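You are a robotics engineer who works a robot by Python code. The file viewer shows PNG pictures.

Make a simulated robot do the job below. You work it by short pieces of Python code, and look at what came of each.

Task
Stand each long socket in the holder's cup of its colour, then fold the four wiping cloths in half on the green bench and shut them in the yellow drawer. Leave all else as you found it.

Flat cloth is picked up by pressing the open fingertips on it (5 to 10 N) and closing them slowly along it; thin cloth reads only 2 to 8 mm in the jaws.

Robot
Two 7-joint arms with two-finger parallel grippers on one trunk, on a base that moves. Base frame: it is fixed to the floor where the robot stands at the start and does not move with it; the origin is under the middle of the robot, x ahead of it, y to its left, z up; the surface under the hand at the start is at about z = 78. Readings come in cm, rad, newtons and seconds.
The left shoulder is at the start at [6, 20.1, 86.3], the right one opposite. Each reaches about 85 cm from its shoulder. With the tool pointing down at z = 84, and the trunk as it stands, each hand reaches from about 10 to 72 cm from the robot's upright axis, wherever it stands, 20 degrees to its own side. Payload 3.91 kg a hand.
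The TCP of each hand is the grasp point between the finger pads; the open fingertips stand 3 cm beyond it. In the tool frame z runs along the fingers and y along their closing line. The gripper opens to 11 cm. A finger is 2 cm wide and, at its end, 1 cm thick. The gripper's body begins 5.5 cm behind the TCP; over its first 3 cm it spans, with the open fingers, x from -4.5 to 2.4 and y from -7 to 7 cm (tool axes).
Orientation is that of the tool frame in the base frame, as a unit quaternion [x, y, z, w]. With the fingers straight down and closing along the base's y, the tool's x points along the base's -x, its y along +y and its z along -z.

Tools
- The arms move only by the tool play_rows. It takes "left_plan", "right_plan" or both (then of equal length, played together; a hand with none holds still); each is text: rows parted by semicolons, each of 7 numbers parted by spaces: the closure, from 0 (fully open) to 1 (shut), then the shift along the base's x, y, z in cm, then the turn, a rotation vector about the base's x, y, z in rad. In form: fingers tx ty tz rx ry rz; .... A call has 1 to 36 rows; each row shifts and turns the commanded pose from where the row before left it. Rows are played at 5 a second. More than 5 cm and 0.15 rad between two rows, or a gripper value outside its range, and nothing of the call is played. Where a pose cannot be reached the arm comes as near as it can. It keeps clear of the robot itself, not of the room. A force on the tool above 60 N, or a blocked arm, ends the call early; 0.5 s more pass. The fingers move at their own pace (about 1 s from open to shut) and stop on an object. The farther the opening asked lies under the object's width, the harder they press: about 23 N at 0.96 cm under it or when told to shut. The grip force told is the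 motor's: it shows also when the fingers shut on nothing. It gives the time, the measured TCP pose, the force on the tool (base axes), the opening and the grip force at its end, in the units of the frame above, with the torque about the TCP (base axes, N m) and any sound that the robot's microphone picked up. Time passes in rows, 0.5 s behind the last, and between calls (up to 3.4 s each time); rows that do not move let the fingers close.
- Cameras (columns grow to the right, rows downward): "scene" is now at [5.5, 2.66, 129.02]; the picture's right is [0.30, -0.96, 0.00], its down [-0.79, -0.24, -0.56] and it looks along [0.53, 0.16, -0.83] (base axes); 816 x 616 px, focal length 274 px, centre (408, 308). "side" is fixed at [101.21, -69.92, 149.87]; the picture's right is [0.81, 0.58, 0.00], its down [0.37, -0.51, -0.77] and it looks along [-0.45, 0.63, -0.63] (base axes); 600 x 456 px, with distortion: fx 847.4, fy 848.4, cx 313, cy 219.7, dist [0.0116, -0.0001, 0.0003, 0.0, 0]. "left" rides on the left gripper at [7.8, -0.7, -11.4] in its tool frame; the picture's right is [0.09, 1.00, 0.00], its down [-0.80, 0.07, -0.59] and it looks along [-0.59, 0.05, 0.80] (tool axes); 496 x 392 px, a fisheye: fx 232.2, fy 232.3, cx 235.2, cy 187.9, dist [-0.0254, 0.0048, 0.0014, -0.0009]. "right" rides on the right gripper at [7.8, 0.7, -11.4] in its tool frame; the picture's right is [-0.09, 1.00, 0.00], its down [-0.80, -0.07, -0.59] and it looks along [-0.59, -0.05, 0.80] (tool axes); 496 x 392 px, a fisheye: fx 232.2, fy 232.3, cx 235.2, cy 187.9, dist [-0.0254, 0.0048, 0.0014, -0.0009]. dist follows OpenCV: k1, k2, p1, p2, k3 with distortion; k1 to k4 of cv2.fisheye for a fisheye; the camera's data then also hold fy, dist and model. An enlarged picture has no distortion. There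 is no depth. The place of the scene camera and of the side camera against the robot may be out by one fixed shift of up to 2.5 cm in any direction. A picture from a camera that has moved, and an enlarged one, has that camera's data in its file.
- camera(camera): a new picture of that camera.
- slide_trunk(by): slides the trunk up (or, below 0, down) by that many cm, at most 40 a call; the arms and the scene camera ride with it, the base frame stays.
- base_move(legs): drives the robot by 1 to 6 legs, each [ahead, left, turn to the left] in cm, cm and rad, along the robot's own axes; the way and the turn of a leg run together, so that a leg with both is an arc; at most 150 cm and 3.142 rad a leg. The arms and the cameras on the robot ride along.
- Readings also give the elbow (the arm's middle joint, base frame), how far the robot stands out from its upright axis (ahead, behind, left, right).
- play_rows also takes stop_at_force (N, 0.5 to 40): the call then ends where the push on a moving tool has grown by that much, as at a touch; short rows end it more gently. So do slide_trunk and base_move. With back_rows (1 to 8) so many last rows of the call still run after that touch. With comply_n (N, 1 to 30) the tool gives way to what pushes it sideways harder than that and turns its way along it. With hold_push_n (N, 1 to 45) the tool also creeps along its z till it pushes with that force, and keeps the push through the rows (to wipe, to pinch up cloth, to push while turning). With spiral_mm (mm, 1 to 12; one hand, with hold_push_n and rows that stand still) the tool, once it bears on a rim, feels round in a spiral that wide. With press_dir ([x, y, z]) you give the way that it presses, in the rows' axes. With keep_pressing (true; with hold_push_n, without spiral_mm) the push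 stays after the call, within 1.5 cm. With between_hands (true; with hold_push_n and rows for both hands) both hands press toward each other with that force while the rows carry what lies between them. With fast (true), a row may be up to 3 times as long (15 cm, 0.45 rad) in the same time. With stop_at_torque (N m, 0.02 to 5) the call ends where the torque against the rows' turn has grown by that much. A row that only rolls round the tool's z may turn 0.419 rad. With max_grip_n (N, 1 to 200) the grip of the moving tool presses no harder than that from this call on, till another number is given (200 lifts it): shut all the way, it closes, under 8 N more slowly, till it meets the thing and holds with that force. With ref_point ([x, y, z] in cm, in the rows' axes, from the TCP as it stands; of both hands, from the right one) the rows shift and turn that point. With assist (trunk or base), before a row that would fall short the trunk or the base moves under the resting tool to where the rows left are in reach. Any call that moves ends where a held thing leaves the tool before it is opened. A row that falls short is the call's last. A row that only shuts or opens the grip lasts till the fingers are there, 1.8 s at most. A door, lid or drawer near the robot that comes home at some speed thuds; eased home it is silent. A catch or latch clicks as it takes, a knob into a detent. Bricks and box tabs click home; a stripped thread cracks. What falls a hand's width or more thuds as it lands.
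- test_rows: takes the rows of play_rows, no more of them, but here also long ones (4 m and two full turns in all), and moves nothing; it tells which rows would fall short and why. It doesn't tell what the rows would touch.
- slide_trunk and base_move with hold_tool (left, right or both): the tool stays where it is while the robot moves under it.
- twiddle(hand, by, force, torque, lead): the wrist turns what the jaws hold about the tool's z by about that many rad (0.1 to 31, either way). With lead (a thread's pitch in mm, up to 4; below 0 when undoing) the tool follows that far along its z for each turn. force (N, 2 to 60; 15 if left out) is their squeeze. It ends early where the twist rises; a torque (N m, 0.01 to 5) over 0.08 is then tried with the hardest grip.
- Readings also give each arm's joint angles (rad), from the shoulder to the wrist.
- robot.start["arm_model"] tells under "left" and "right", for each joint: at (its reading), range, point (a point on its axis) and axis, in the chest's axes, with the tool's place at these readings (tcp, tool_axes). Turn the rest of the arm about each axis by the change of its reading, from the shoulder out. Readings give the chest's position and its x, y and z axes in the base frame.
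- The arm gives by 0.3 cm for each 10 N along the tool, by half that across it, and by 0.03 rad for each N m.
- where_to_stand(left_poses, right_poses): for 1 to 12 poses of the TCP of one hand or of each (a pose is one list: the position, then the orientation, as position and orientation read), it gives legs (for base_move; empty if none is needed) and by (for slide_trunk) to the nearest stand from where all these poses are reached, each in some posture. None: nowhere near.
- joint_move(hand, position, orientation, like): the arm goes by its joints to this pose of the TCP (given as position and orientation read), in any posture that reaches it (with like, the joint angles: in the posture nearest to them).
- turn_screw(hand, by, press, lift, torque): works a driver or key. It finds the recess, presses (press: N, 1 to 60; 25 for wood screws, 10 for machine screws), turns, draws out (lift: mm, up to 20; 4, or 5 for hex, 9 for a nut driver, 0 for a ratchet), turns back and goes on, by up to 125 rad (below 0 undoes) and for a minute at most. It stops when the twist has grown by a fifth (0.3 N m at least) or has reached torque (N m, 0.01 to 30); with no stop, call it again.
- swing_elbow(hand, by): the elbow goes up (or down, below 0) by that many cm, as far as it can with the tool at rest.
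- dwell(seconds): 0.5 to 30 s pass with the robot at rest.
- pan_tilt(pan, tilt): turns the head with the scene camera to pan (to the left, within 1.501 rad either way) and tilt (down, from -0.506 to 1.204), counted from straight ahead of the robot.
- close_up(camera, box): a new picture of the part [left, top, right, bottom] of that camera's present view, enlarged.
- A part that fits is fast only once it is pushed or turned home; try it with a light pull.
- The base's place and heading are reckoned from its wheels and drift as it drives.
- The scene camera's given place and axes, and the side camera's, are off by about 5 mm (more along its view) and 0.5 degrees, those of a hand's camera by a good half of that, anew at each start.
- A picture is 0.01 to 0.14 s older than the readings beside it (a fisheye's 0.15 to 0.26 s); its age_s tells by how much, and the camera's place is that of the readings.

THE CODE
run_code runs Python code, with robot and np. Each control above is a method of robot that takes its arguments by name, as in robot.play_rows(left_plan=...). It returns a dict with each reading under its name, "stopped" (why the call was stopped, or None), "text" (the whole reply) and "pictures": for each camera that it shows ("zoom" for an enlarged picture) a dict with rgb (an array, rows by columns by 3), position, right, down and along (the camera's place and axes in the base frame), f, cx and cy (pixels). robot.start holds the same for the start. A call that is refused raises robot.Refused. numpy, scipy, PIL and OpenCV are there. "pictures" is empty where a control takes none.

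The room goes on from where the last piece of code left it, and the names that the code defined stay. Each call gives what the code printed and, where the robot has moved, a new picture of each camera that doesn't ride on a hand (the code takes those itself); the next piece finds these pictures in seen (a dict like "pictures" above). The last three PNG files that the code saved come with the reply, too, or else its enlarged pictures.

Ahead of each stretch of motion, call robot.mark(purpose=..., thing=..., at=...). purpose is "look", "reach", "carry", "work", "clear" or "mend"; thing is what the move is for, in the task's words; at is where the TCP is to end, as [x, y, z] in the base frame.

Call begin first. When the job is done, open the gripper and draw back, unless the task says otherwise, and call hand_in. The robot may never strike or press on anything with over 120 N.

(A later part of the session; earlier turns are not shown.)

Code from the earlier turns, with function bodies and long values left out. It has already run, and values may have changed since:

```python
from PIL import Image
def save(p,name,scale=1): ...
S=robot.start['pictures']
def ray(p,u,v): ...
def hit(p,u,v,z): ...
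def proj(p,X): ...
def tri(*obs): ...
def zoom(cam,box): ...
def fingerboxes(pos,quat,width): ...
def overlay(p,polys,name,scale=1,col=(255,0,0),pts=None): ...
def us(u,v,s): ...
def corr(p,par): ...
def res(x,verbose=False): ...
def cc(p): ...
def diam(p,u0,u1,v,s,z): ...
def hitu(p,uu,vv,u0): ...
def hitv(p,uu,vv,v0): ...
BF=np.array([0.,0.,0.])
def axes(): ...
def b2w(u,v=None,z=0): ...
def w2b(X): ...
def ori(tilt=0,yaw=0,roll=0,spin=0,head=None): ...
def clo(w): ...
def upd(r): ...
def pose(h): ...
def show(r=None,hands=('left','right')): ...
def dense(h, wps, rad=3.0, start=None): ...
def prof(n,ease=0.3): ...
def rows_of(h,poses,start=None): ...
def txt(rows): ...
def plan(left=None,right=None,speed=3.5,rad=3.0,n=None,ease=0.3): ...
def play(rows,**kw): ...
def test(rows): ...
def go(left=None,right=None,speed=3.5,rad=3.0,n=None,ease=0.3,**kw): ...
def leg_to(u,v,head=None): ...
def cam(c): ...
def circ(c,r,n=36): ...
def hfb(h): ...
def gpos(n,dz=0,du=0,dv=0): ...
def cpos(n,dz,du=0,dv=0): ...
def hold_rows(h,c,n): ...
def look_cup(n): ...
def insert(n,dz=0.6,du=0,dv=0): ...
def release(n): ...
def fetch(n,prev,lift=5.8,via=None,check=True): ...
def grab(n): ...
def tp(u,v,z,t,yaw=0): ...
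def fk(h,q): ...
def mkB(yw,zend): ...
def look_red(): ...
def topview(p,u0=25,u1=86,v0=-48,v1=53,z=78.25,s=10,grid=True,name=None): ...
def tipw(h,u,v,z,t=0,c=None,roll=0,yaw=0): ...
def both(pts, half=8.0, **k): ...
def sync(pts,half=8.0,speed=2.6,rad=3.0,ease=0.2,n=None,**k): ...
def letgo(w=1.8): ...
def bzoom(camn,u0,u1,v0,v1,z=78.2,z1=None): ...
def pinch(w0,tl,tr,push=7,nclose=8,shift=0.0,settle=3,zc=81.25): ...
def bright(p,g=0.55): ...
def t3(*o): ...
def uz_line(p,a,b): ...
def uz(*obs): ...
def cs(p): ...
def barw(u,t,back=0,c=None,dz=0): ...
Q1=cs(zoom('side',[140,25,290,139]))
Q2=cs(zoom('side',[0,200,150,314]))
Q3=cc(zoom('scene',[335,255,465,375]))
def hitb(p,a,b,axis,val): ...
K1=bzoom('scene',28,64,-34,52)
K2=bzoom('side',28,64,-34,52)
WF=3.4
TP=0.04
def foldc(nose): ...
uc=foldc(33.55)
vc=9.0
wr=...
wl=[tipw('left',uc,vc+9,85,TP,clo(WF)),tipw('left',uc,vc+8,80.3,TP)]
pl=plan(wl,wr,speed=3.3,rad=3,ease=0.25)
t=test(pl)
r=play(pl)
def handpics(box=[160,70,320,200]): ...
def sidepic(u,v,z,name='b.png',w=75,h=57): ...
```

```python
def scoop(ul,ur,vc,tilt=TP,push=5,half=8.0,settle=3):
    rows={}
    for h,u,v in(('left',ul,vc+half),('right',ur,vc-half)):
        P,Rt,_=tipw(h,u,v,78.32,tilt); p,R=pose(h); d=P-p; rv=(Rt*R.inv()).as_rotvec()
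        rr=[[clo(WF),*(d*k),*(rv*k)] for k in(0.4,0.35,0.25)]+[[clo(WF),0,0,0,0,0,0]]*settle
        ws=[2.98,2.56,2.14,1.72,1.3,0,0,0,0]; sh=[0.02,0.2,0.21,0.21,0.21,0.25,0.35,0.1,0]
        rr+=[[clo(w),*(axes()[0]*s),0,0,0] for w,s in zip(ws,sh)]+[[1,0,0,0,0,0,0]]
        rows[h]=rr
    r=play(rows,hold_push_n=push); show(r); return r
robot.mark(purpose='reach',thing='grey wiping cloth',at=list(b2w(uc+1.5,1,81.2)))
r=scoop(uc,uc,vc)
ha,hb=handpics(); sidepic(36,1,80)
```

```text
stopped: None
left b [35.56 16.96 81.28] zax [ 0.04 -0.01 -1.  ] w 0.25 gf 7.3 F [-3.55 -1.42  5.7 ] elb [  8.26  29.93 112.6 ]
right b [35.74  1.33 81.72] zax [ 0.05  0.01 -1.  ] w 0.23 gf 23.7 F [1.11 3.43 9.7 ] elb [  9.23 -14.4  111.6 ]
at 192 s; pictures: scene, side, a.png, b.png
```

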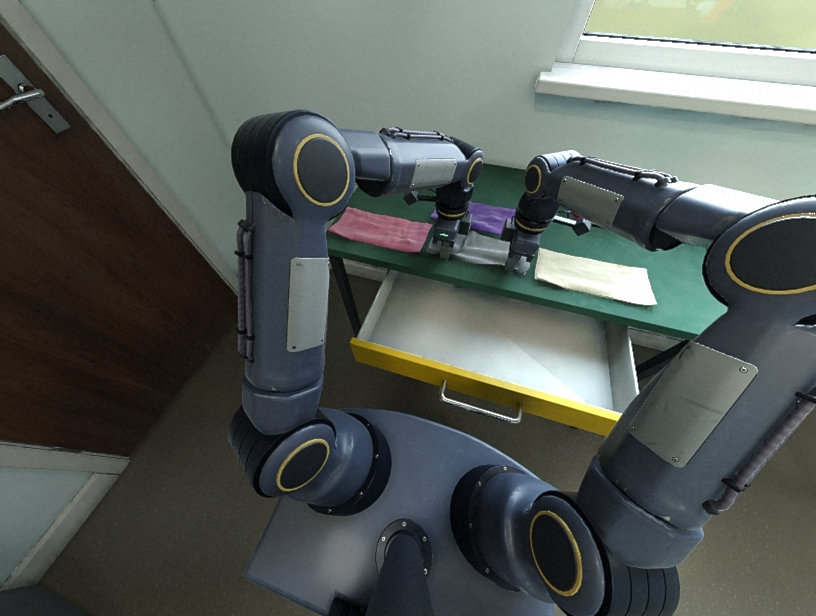

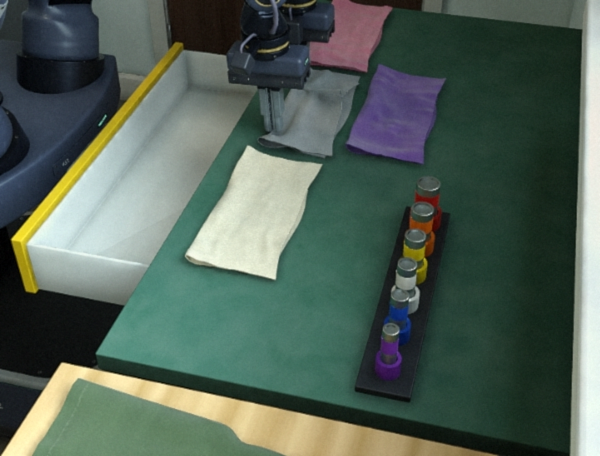

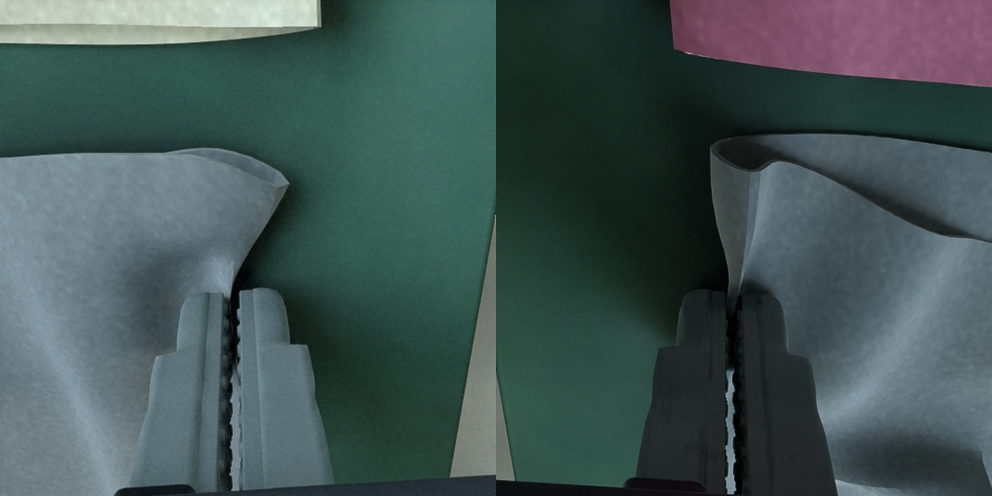

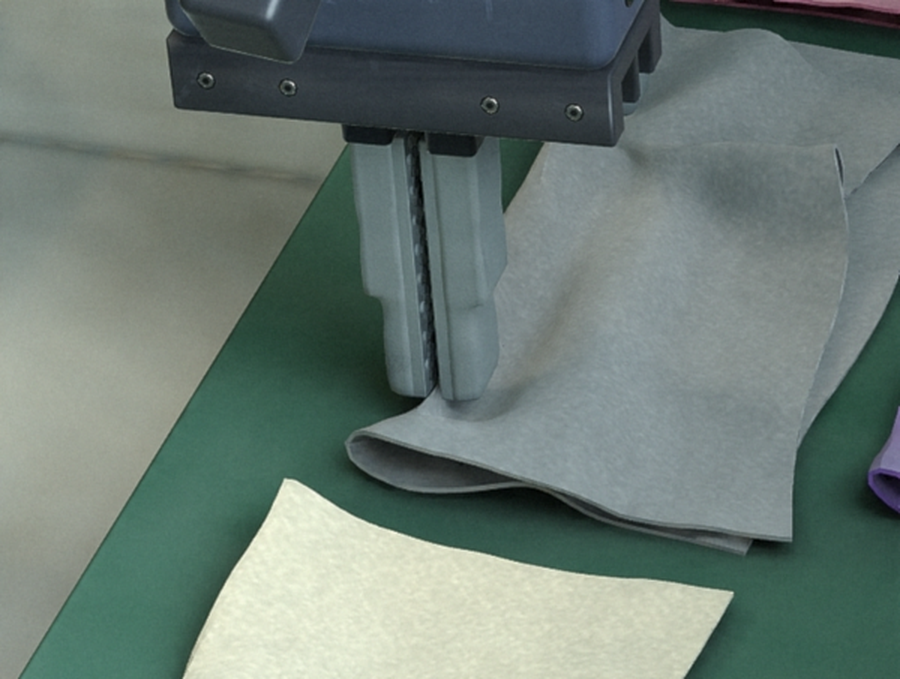

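```python
robot.mark(purpose='carry',thing='grey wiping cloth',at=list(b2w(14,-20.6,71.6)))
pl=sync([(35.8,9.1,84,0.04,1),(35,6,90.6,0.08,1)],half=7.65,speed=1.6)
t=test(pl); print(t); assert 'every row' in t
r=play(pl); show(r)
sidepic(35,0,85,'a.png',w=95,h=72)
save(bzoom('scene',33,38,-12,24,z=78,z1=95),'b.png',1.2)
```

```text
every row is in reach
stopped: None
left b [34.93 13.79 93.53] zax [ 0.08  0.   -1.  ] w 0.23 gf 7.1 F [ 0.15 -1.56  0.1 ] elb [  5.63  28.69 114.5 ]
right b [34.7  -1.92 93.14] zax [ 0.07 -0.   -1.  ] w 0.2 gf 23.1 F [ 0.02  1.71 -0.1 ] elb [  5.24 -15.86 114.3 ]
at 196 s; pictures: scene, side, a.png, b.png
```

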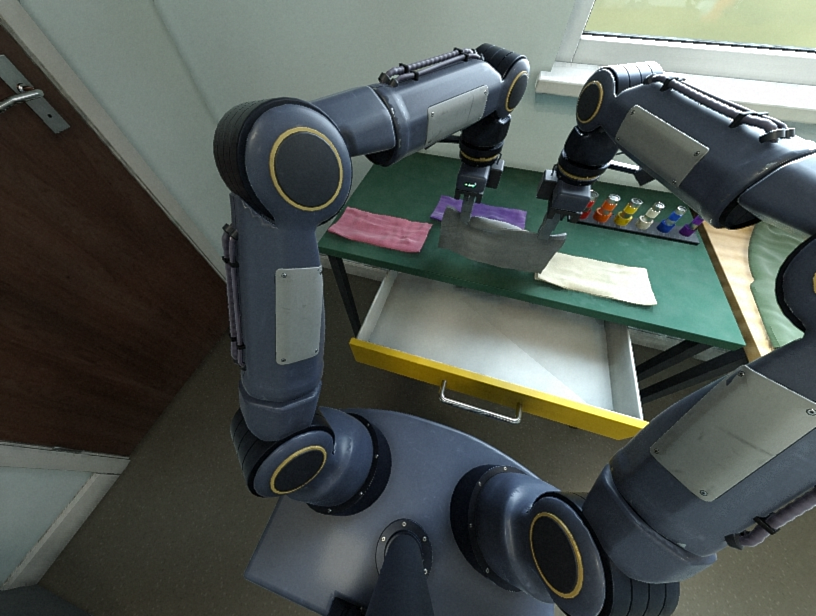

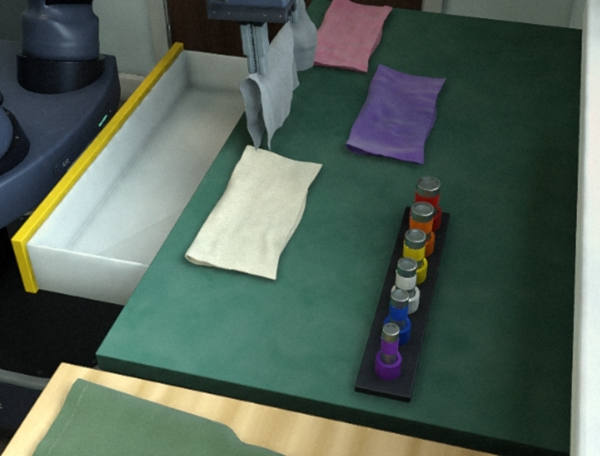

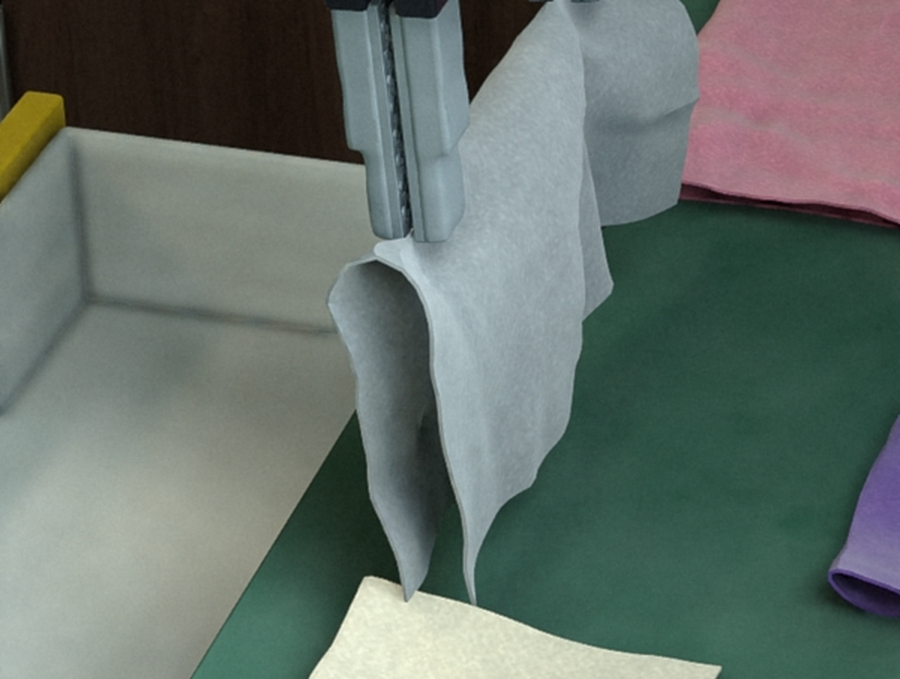

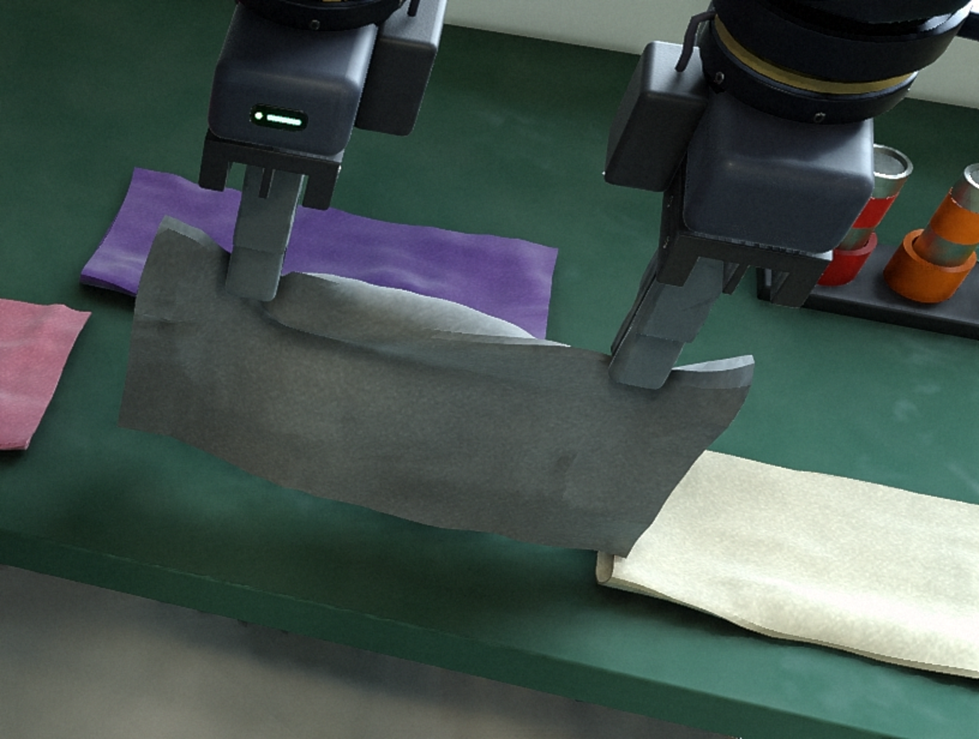

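```python
def lay_pts(vc,zf=66.4,u0=26.0,ue=14.8,ze=68.75,t1=0.25):
    return [(u0,vc,86,0.15,1),(u0,vc,zf+12.0,0.25,1),(u0-2.6,vc,zf+9.0,t1,1),(ue,vc,ze,t1,1)]
vR=-12.7; vL=15.0
pl=sync([(27,-1.5,90.8,0.1,1),(26,vR+1,89,0.15,1)]+lay_pts(vR),half=7.75,speed=2.1,rad=2.0)
print(len(pl['left'])); t=test(pl); print(t); assert 'every row' in t
r=play(pl); show(r)
sidepic(17,-12,70,'a.png',w=110,h=84)
save(bzoom('scene',8,30,-30,5,z=66,z1=75),'b.png',1.2)
a=cam('right'); b=cam('left'); Image.fromarray(np.hstack([a['rgb'],b['rgb']])).save('c.png')
```

```text
28
every row is in reach
stopped: None
left b [14.01 -5.   71.63] zax [ 0.25  0.   -0.97] w 0.23 gf 7.0 F [0.33 0.3  1.1 ] elb [ -0.7   14.53 114.  ]
right b [ 13.96 -20.44  71.63] zax [ 0.25 -0.   -0.97] w 0.2 gf 22.8 F [-0.09  0.04  0.  ] elb [ -8.44 -23.22 117.4 ]
at 203 s; pictures: scene, side, a.png, b.png, c.png
```

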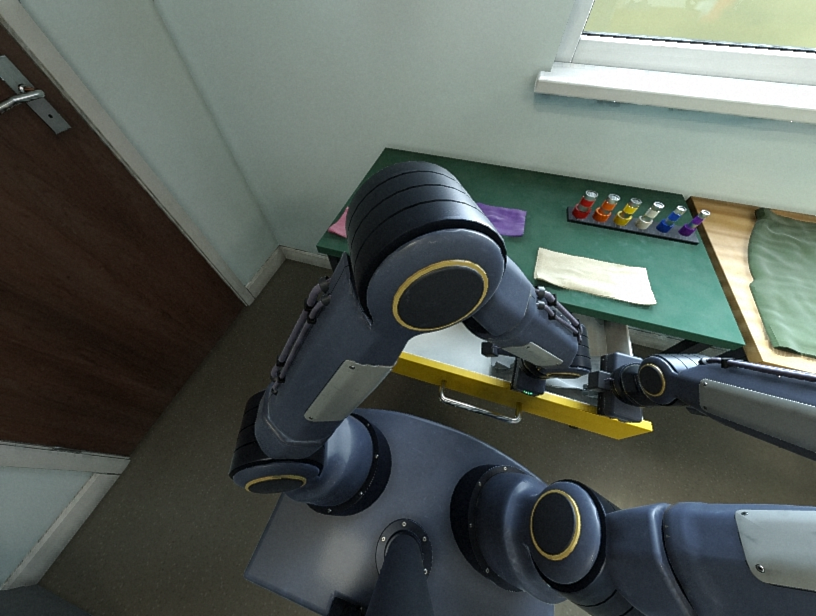

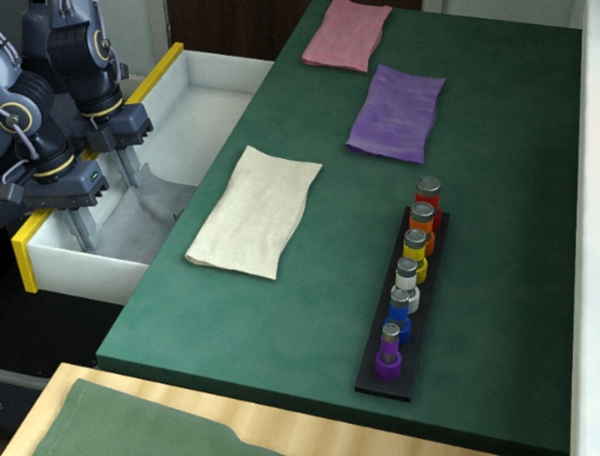

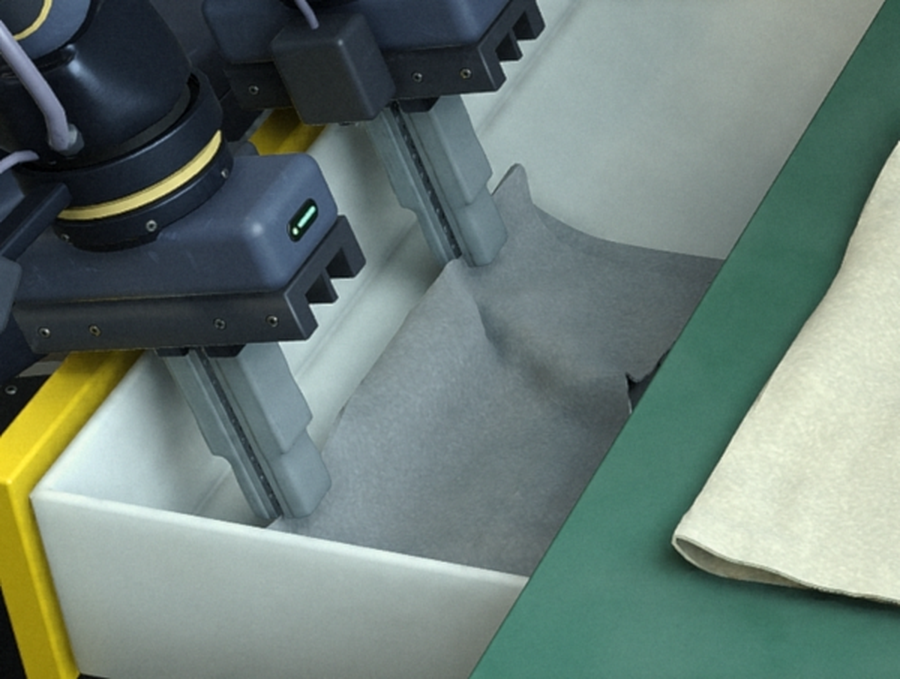

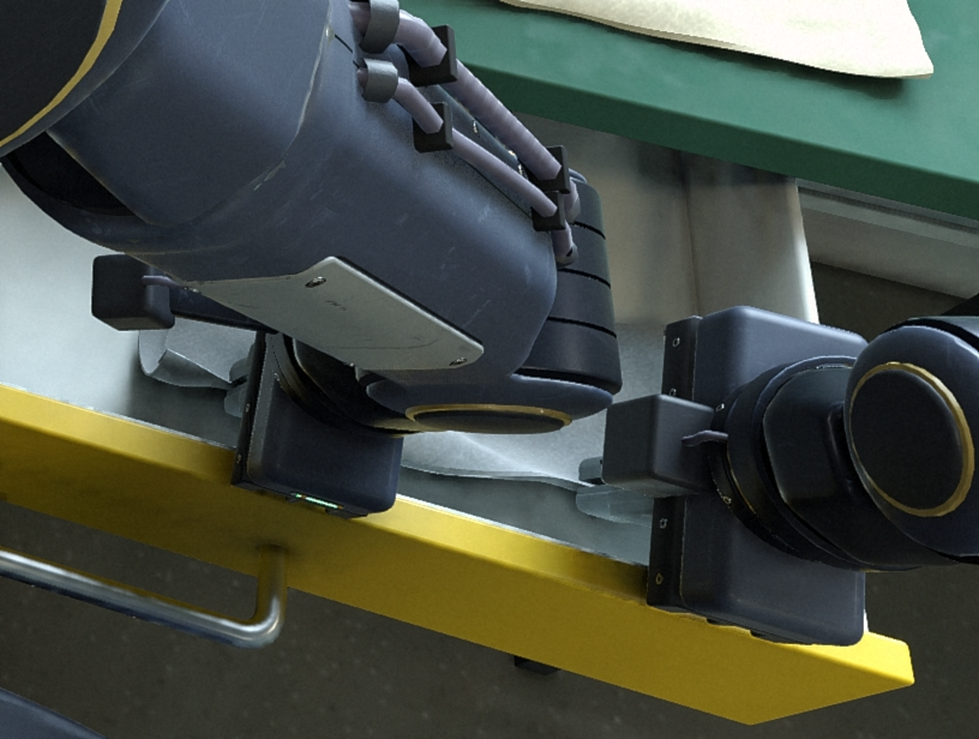

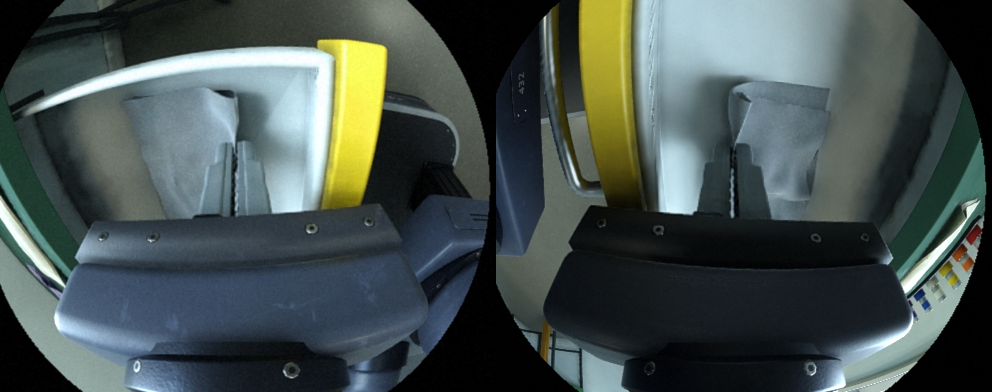

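```python
robot.mark(purpose='clear',thing='grey wiping cloth',at=list(b2w(14,vR-8,79)))
letgo(2.0)
uc=foldc(33.4); vc=-17.3
pts=[(14.3,vR,73.5,0.2,clo(2.0)),(20,vR-1,82.5,0.12,clo(WF)),(uc,vc,83.5,0.06,None),(uc,vc,80.3,TP,None)]
pl=sync(pts,half=7.9,speed=3.0,rad=3,ease=0.25); t=test(pl); print(t); assert 'every row' in t
robot.mark(purpose='reach',thing='cream wiping cloth',at=list(b2w(uc,vc-8,83.3)))
r=play(pl); show(r)
ha,hb=handpics(); sidepic(17,-12,70,'b.png',w=110,h=84)
save(bzoom('scene',8,30,-30,5,z=66,z1=75),'c.png',1.2)
```

```text
every row is in reach
stopped: None
left b [33.95 -9.43 83.27] zax [ 0.05 -0.   -1.  ] w 3.33 gf 0.0 F [0.22 0.02 0.5 ] elb [ 10.64  12.82 103.8 ]
right b [ 33.93 -25.26  83.27] zax [ 0.04 -0.   -1.  ] w 3.35 gf 0.0 F [-0.11 -0.28 -0.1 ] elb [  3.07 -23.39 113.3 ]
at 207 s; pictures: scene, side, a.png, b.png, c.png
```

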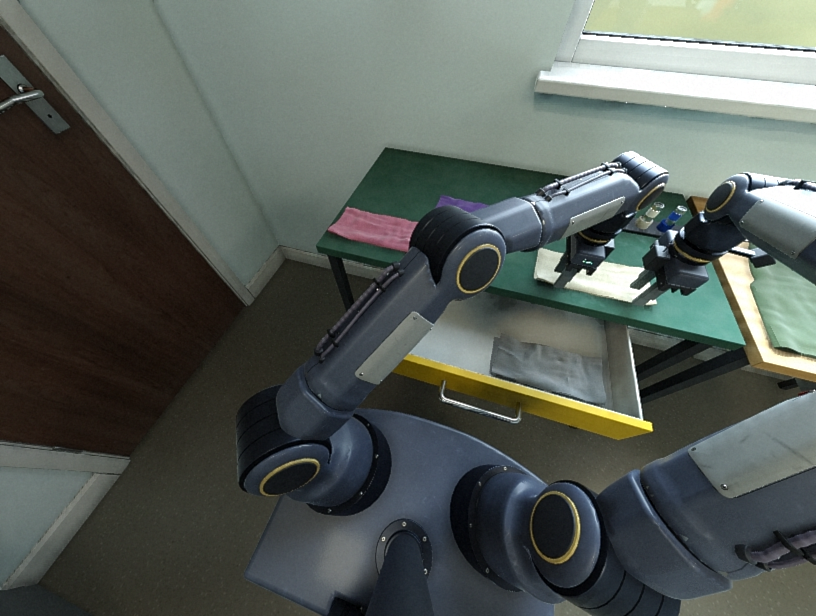

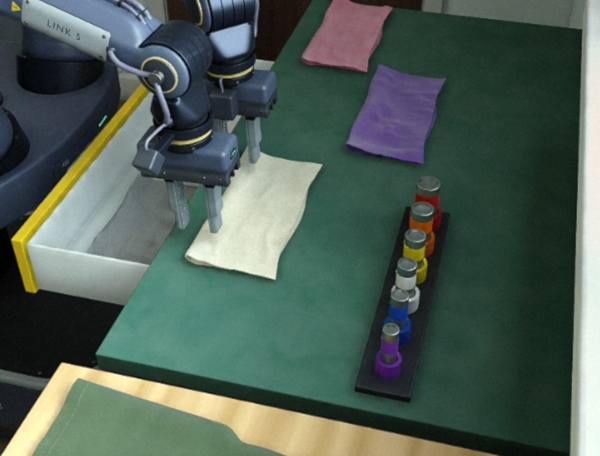

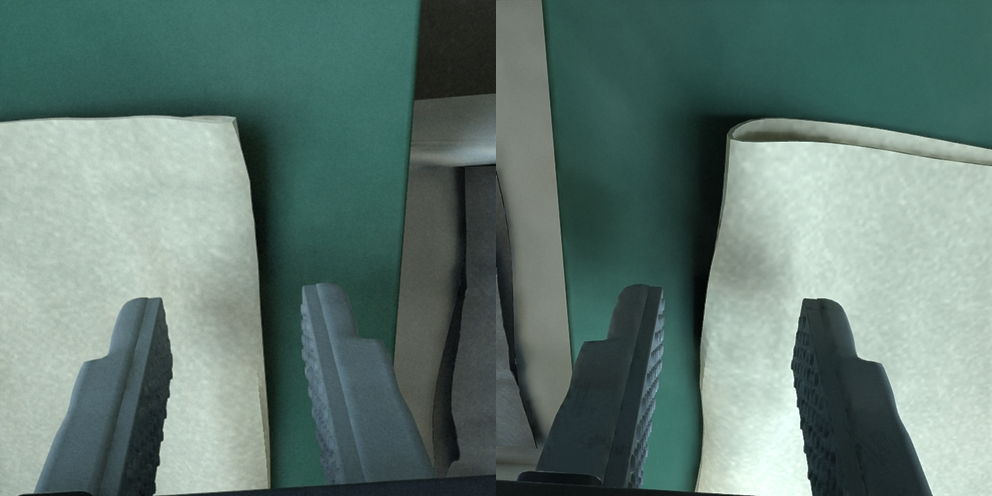

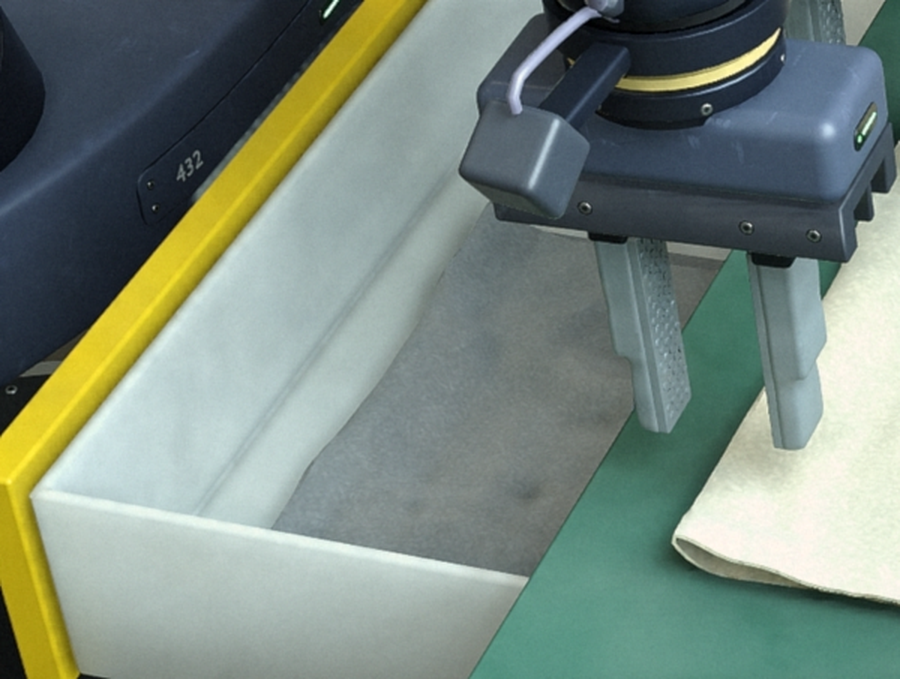

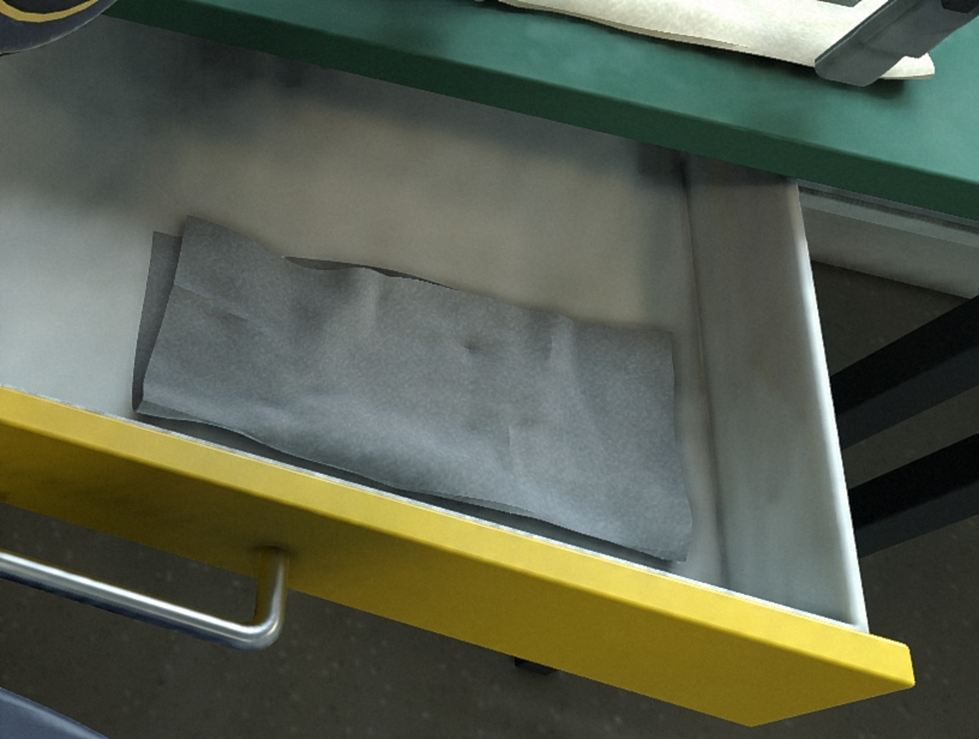

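```python
def scoop(ul,ur,vc,tilt=TP,push=5,half=8.0,settle=3,shift=0.8):
    rows={}
    for h,u,v in(('left',ul,vc+half),('right',ur,vc-half)):
        P,Rt,_=tipw(h,u,v,78.32,tilt); p,R=pose(h); d=P-p; rv=(Rt*R.inv()).as_rotvec()
        rr=[[clo(WF),*(d*k),*(rv*k)] for k in(0.4,0.35,0.25)]+[[clo(WF),0,0,0,0,0,0]]*settle
        ws=[2.95,2.5,2.05,1.6,1.6,0,0,0,0]; sh=np.array([0.01,0.05,0.14,0.14,0.14,0.14,0.19,0.19,0])*shift
        inw=axes()[1]*(-1 if h=='left' else 1)*0.15/shift
        rr+=[[clo(w),*((axes()[0]+inw)*s),0,0,0] for w,s in zip(ws,sh)]+[[1,0,0,0,0,0,0]]
        rows[h]=rr
    r=play(rows,hold_push_n=push); show(r); return r
robot.mark(purpose='reach',thing='cream wiping cloth',at=list(b2w(uc+0.8,vc-7.9,81.2)))
r=scoop(uc,uc,vc,half=7.9)
ha,hb=handpics(); sidepic(36,-22,80)
```

```text
stopped: None
left b [34.62 -9.62 81.23] zax [ 0.03  0.   -1.  ] w 0.8 gf 18.0 F [-3.09 -1.06  4.8 ] elb [ 11.41  12.31 102.1 ]
right b [ 34.67 -25.03  81.12] zax [ 0.04  0.01 -1.  ] w 0.8 gf 17.0 F [-3.01 -0.02  5.5 ] elb [  4.43 -23.48 112.3 ]
at 211 s; pictures: scene, side, a.png, b.png
```

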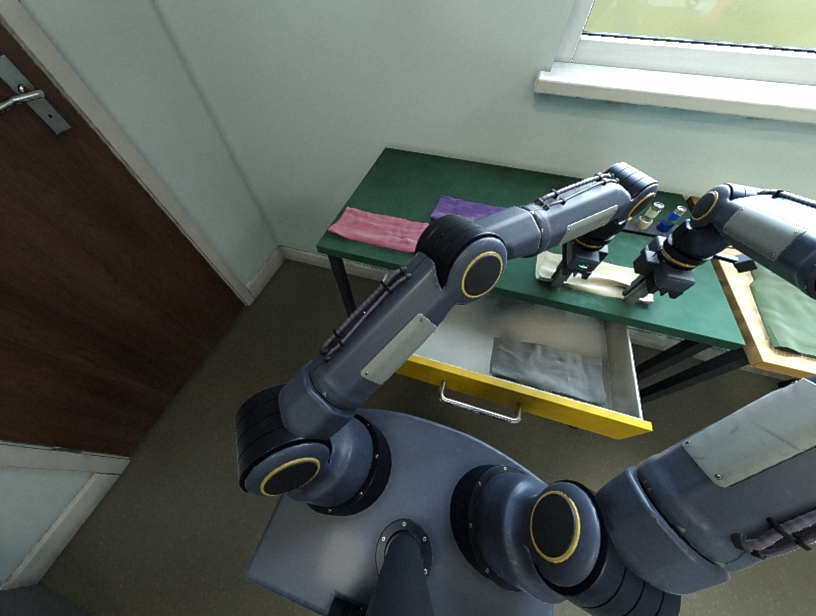

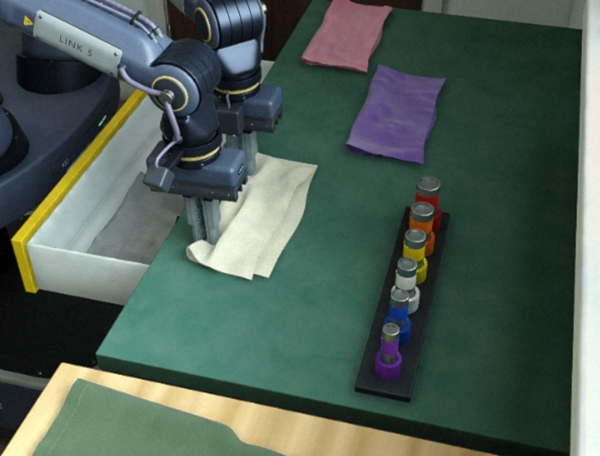

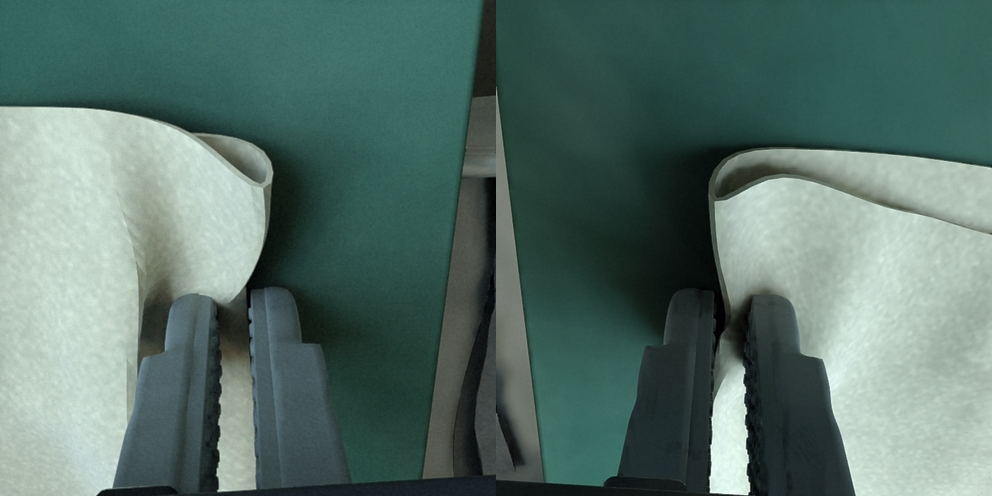

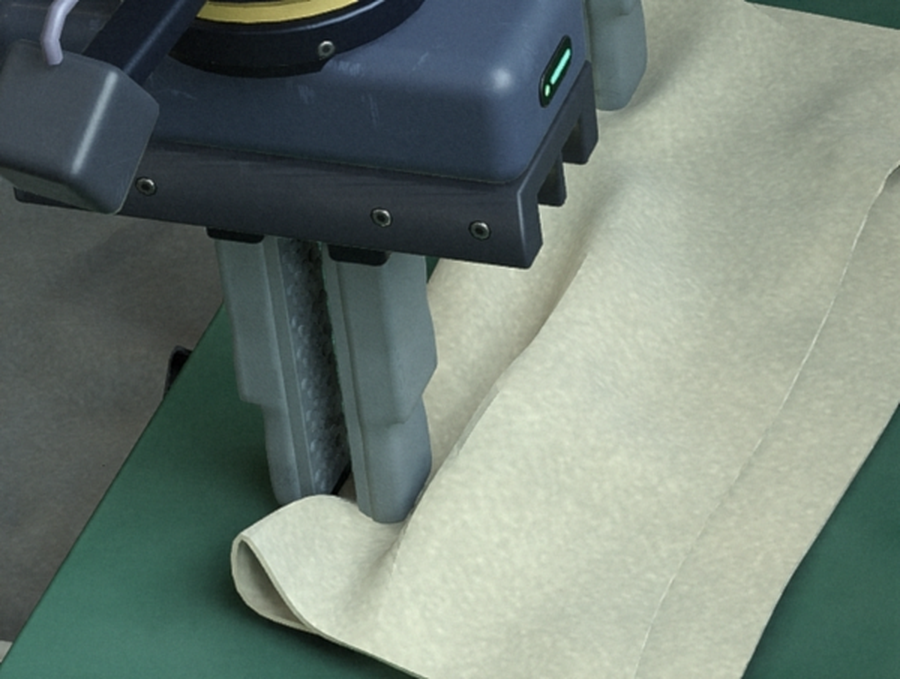

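```python
ha,hb=handpics([205,115,275,185])
sidepic(39,-18,79,'b.png',w=95,h=72)
a=cam('right'); b=cam('left'); Image.fromarray(np.hstack([a['rgb'],b['rgb']])).resize((1488,588),Image.LANCZOS).save('c.png')
```

```text
at 211 s; pictures: a.png, b.png, c.png
```

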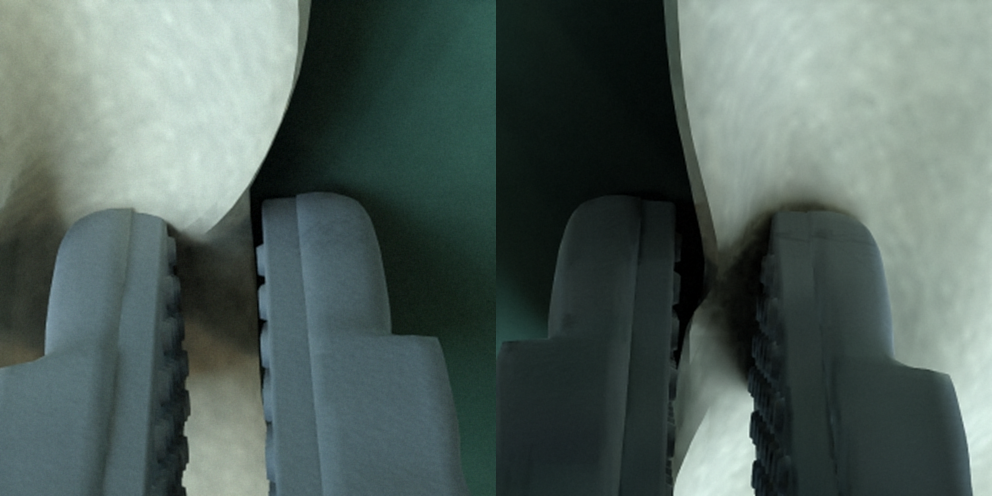

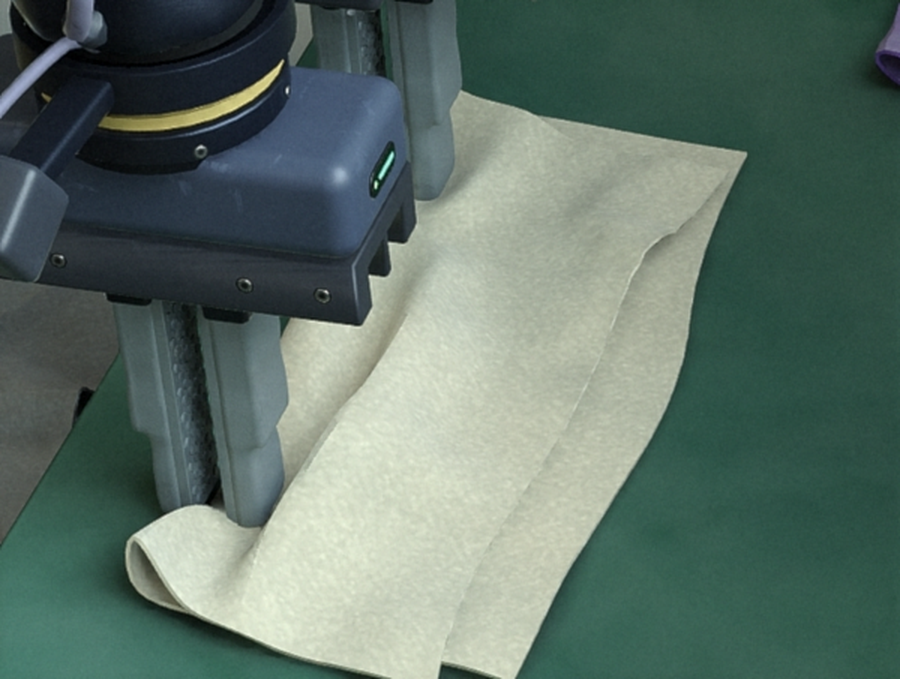

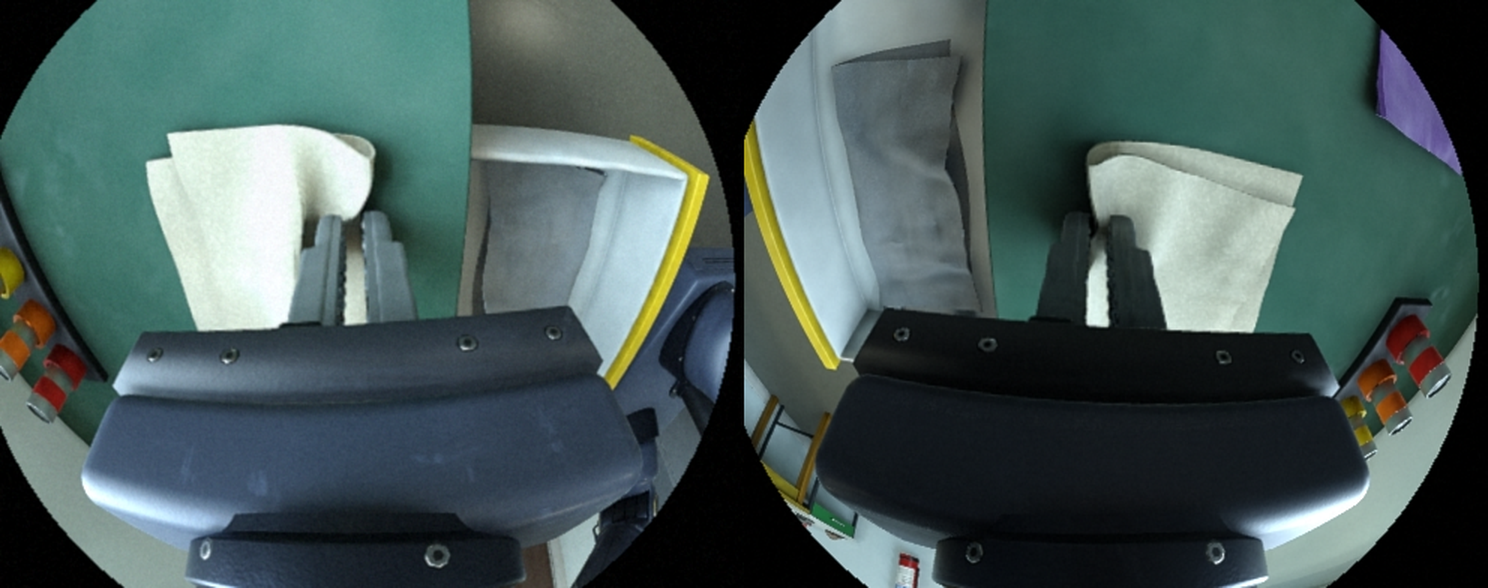

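```python
robot.mark(purpose='carry',thing='cream wiping cloth',at=list(b2w(14,vR-7.7,72)))
pl=sync([(34.6,vc,82,0.05,1),(33.5,vc+2,90.9,0.14,1)],half=7.65,speed=1.3)
t=test(pl); print(t); assert 'every row' in t
r=play(pl); show(r)
sidepic(35,-20,85,'a.png',w=105,h=80)
a=cam('right'); b=cam('left'); Image.fromarray(np.hstack([a['rgb'],b['rgb']])).resize((1488,588),Image.LANCZOS).save('c.png')
save(bzoom('scene',32,38,-32,0,z=78,z1=95),'b.png',1.2)
```

```text
every row is in reach
stopped: None
left b [33.22 -7.54 93.67] zax [ 0.14  0.   -0.99] w 0.23 gf 5.1 F [ 0.27 -0.96  0.5 ] elb [  8.25  13.85 107.4 ]
right b [ 33.14 -23.    93.65] zax [ 0.14 -0.   -0.99] w 0.23 gf 3.9 F [-0.05  0.98 -0.1 ] elb [ -1.15 -22.4  115.8 ]
at 215 s; pictures: scene, side, a.png, c.png, b.png
```

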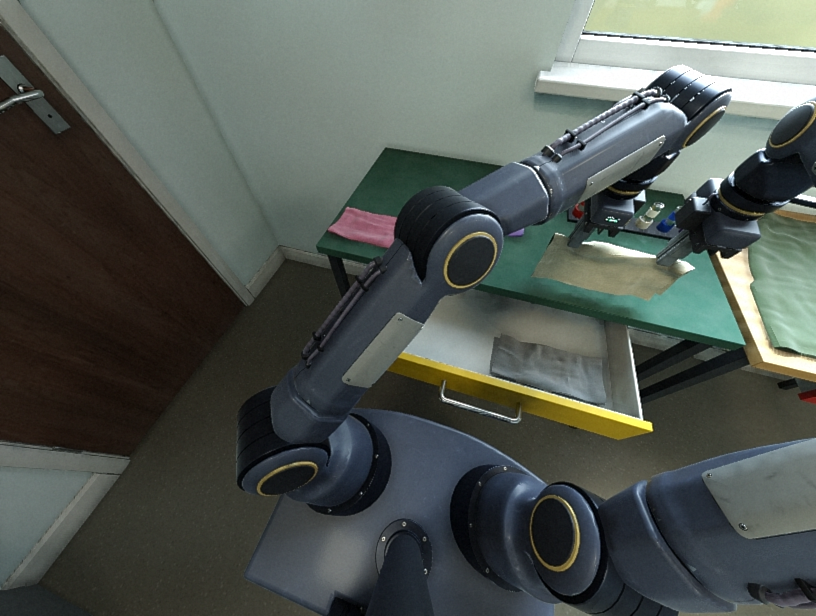

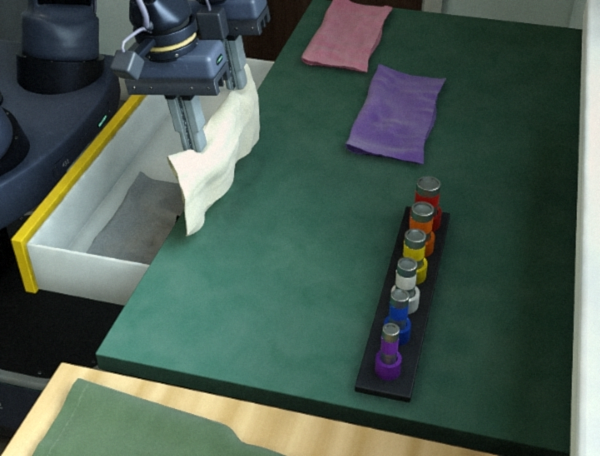

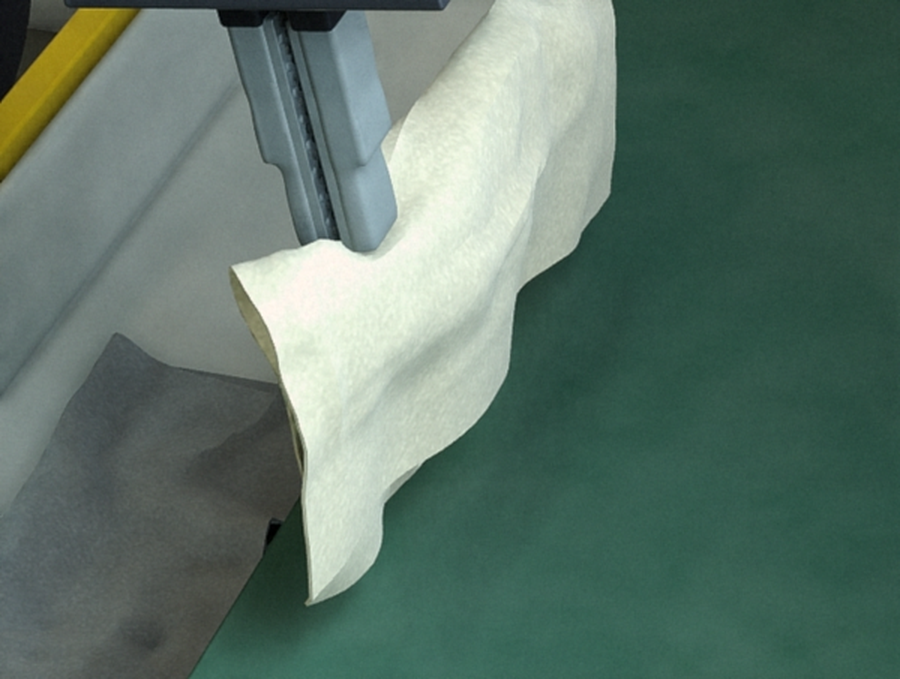

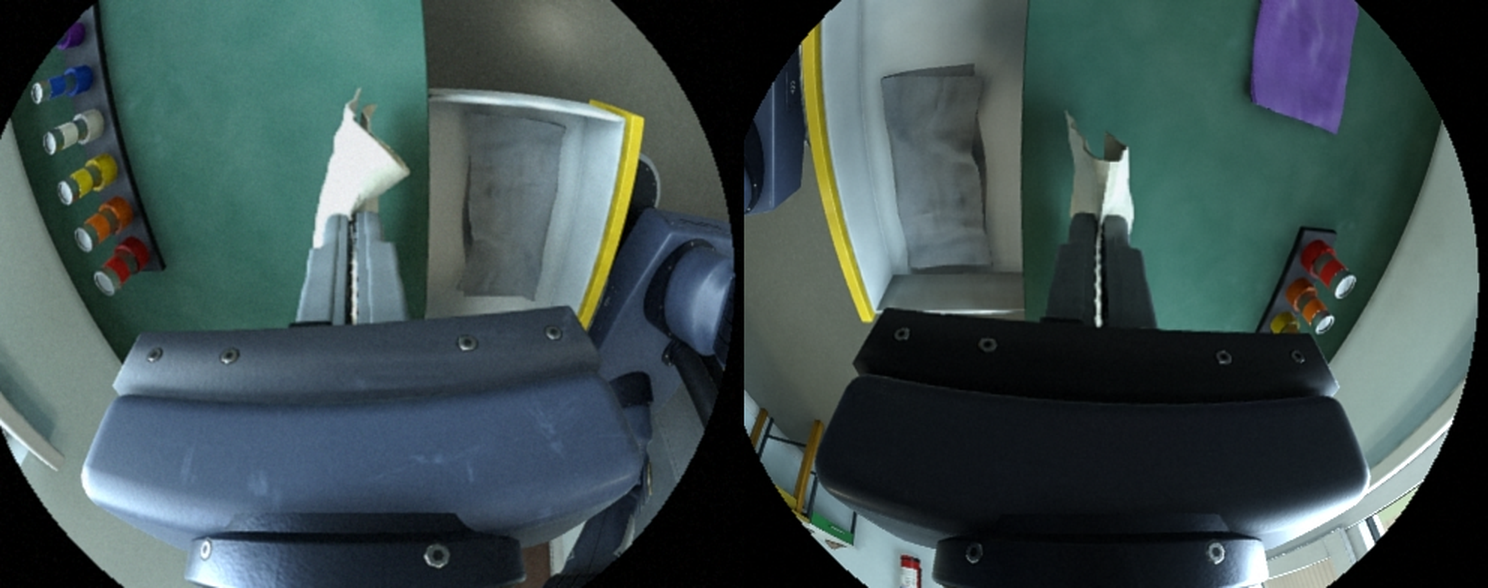

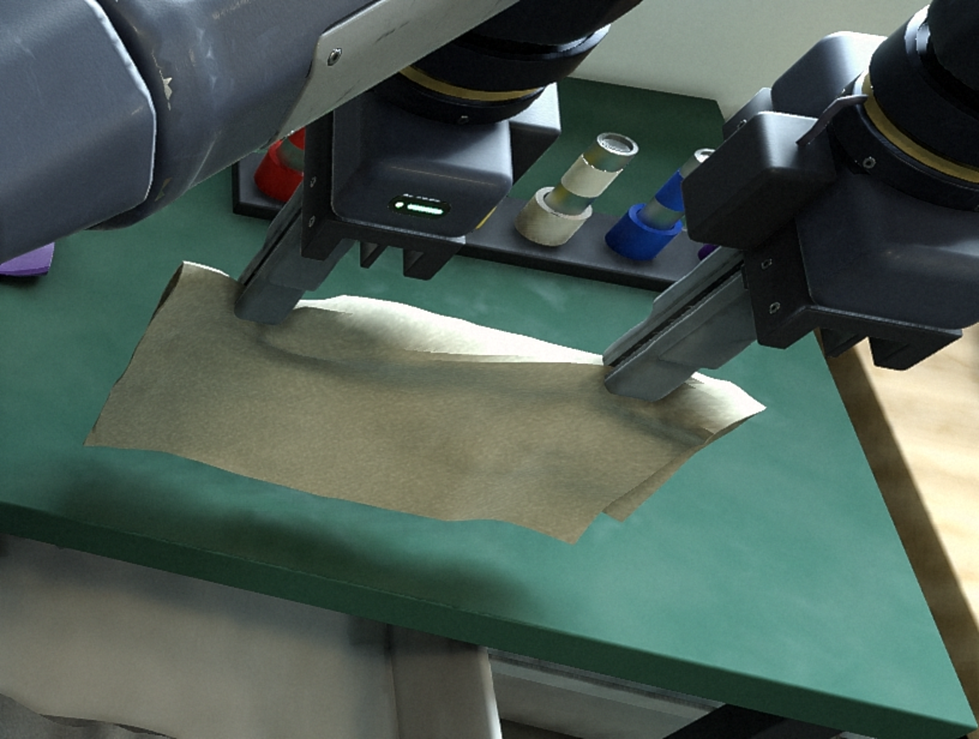

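```python
pl=sync([(27,vR-0.3,90.6,0.16,1)]+lay_pts(vR-0.1,zf=66.9,u0=26.0,ue=15.2,ze=69.3,t1=0.3),half=7.6,speed=1.8,rad=2.0)
print(len(pl['left'])); t=test(pl); print(t); assert 'every row' in t
r=play(pl); show(r)
sidepic(17,-12,70,'a.png',w=110,h=84)
a=cam('right'); b=cam('left'); Image.fromarray(np.hstack([a['rgb'],b['rgb']])).resize((1488,588),Image.LANCZOS).save('c.png')
```

```text
23
every row is in reach
stopped: None
left b [14.36 -5.18 72.15] zax [ 0.3  -0.   -0.96] w 0.23 gf 5.2 F [0.24 0.34 1.3 ] elb [ -1.28  14.43 114.3 ]
right b [ 14.34 -20.4   72.26] zax [ 0.3   0.   -0.95] w 0.23 gf 4.1 F [ 0.06 -0.13  0.1 ] elb [ -9.32 -22.99 117.6 ]
at 220 s; pictures: scene, side, a.png, c.png
```

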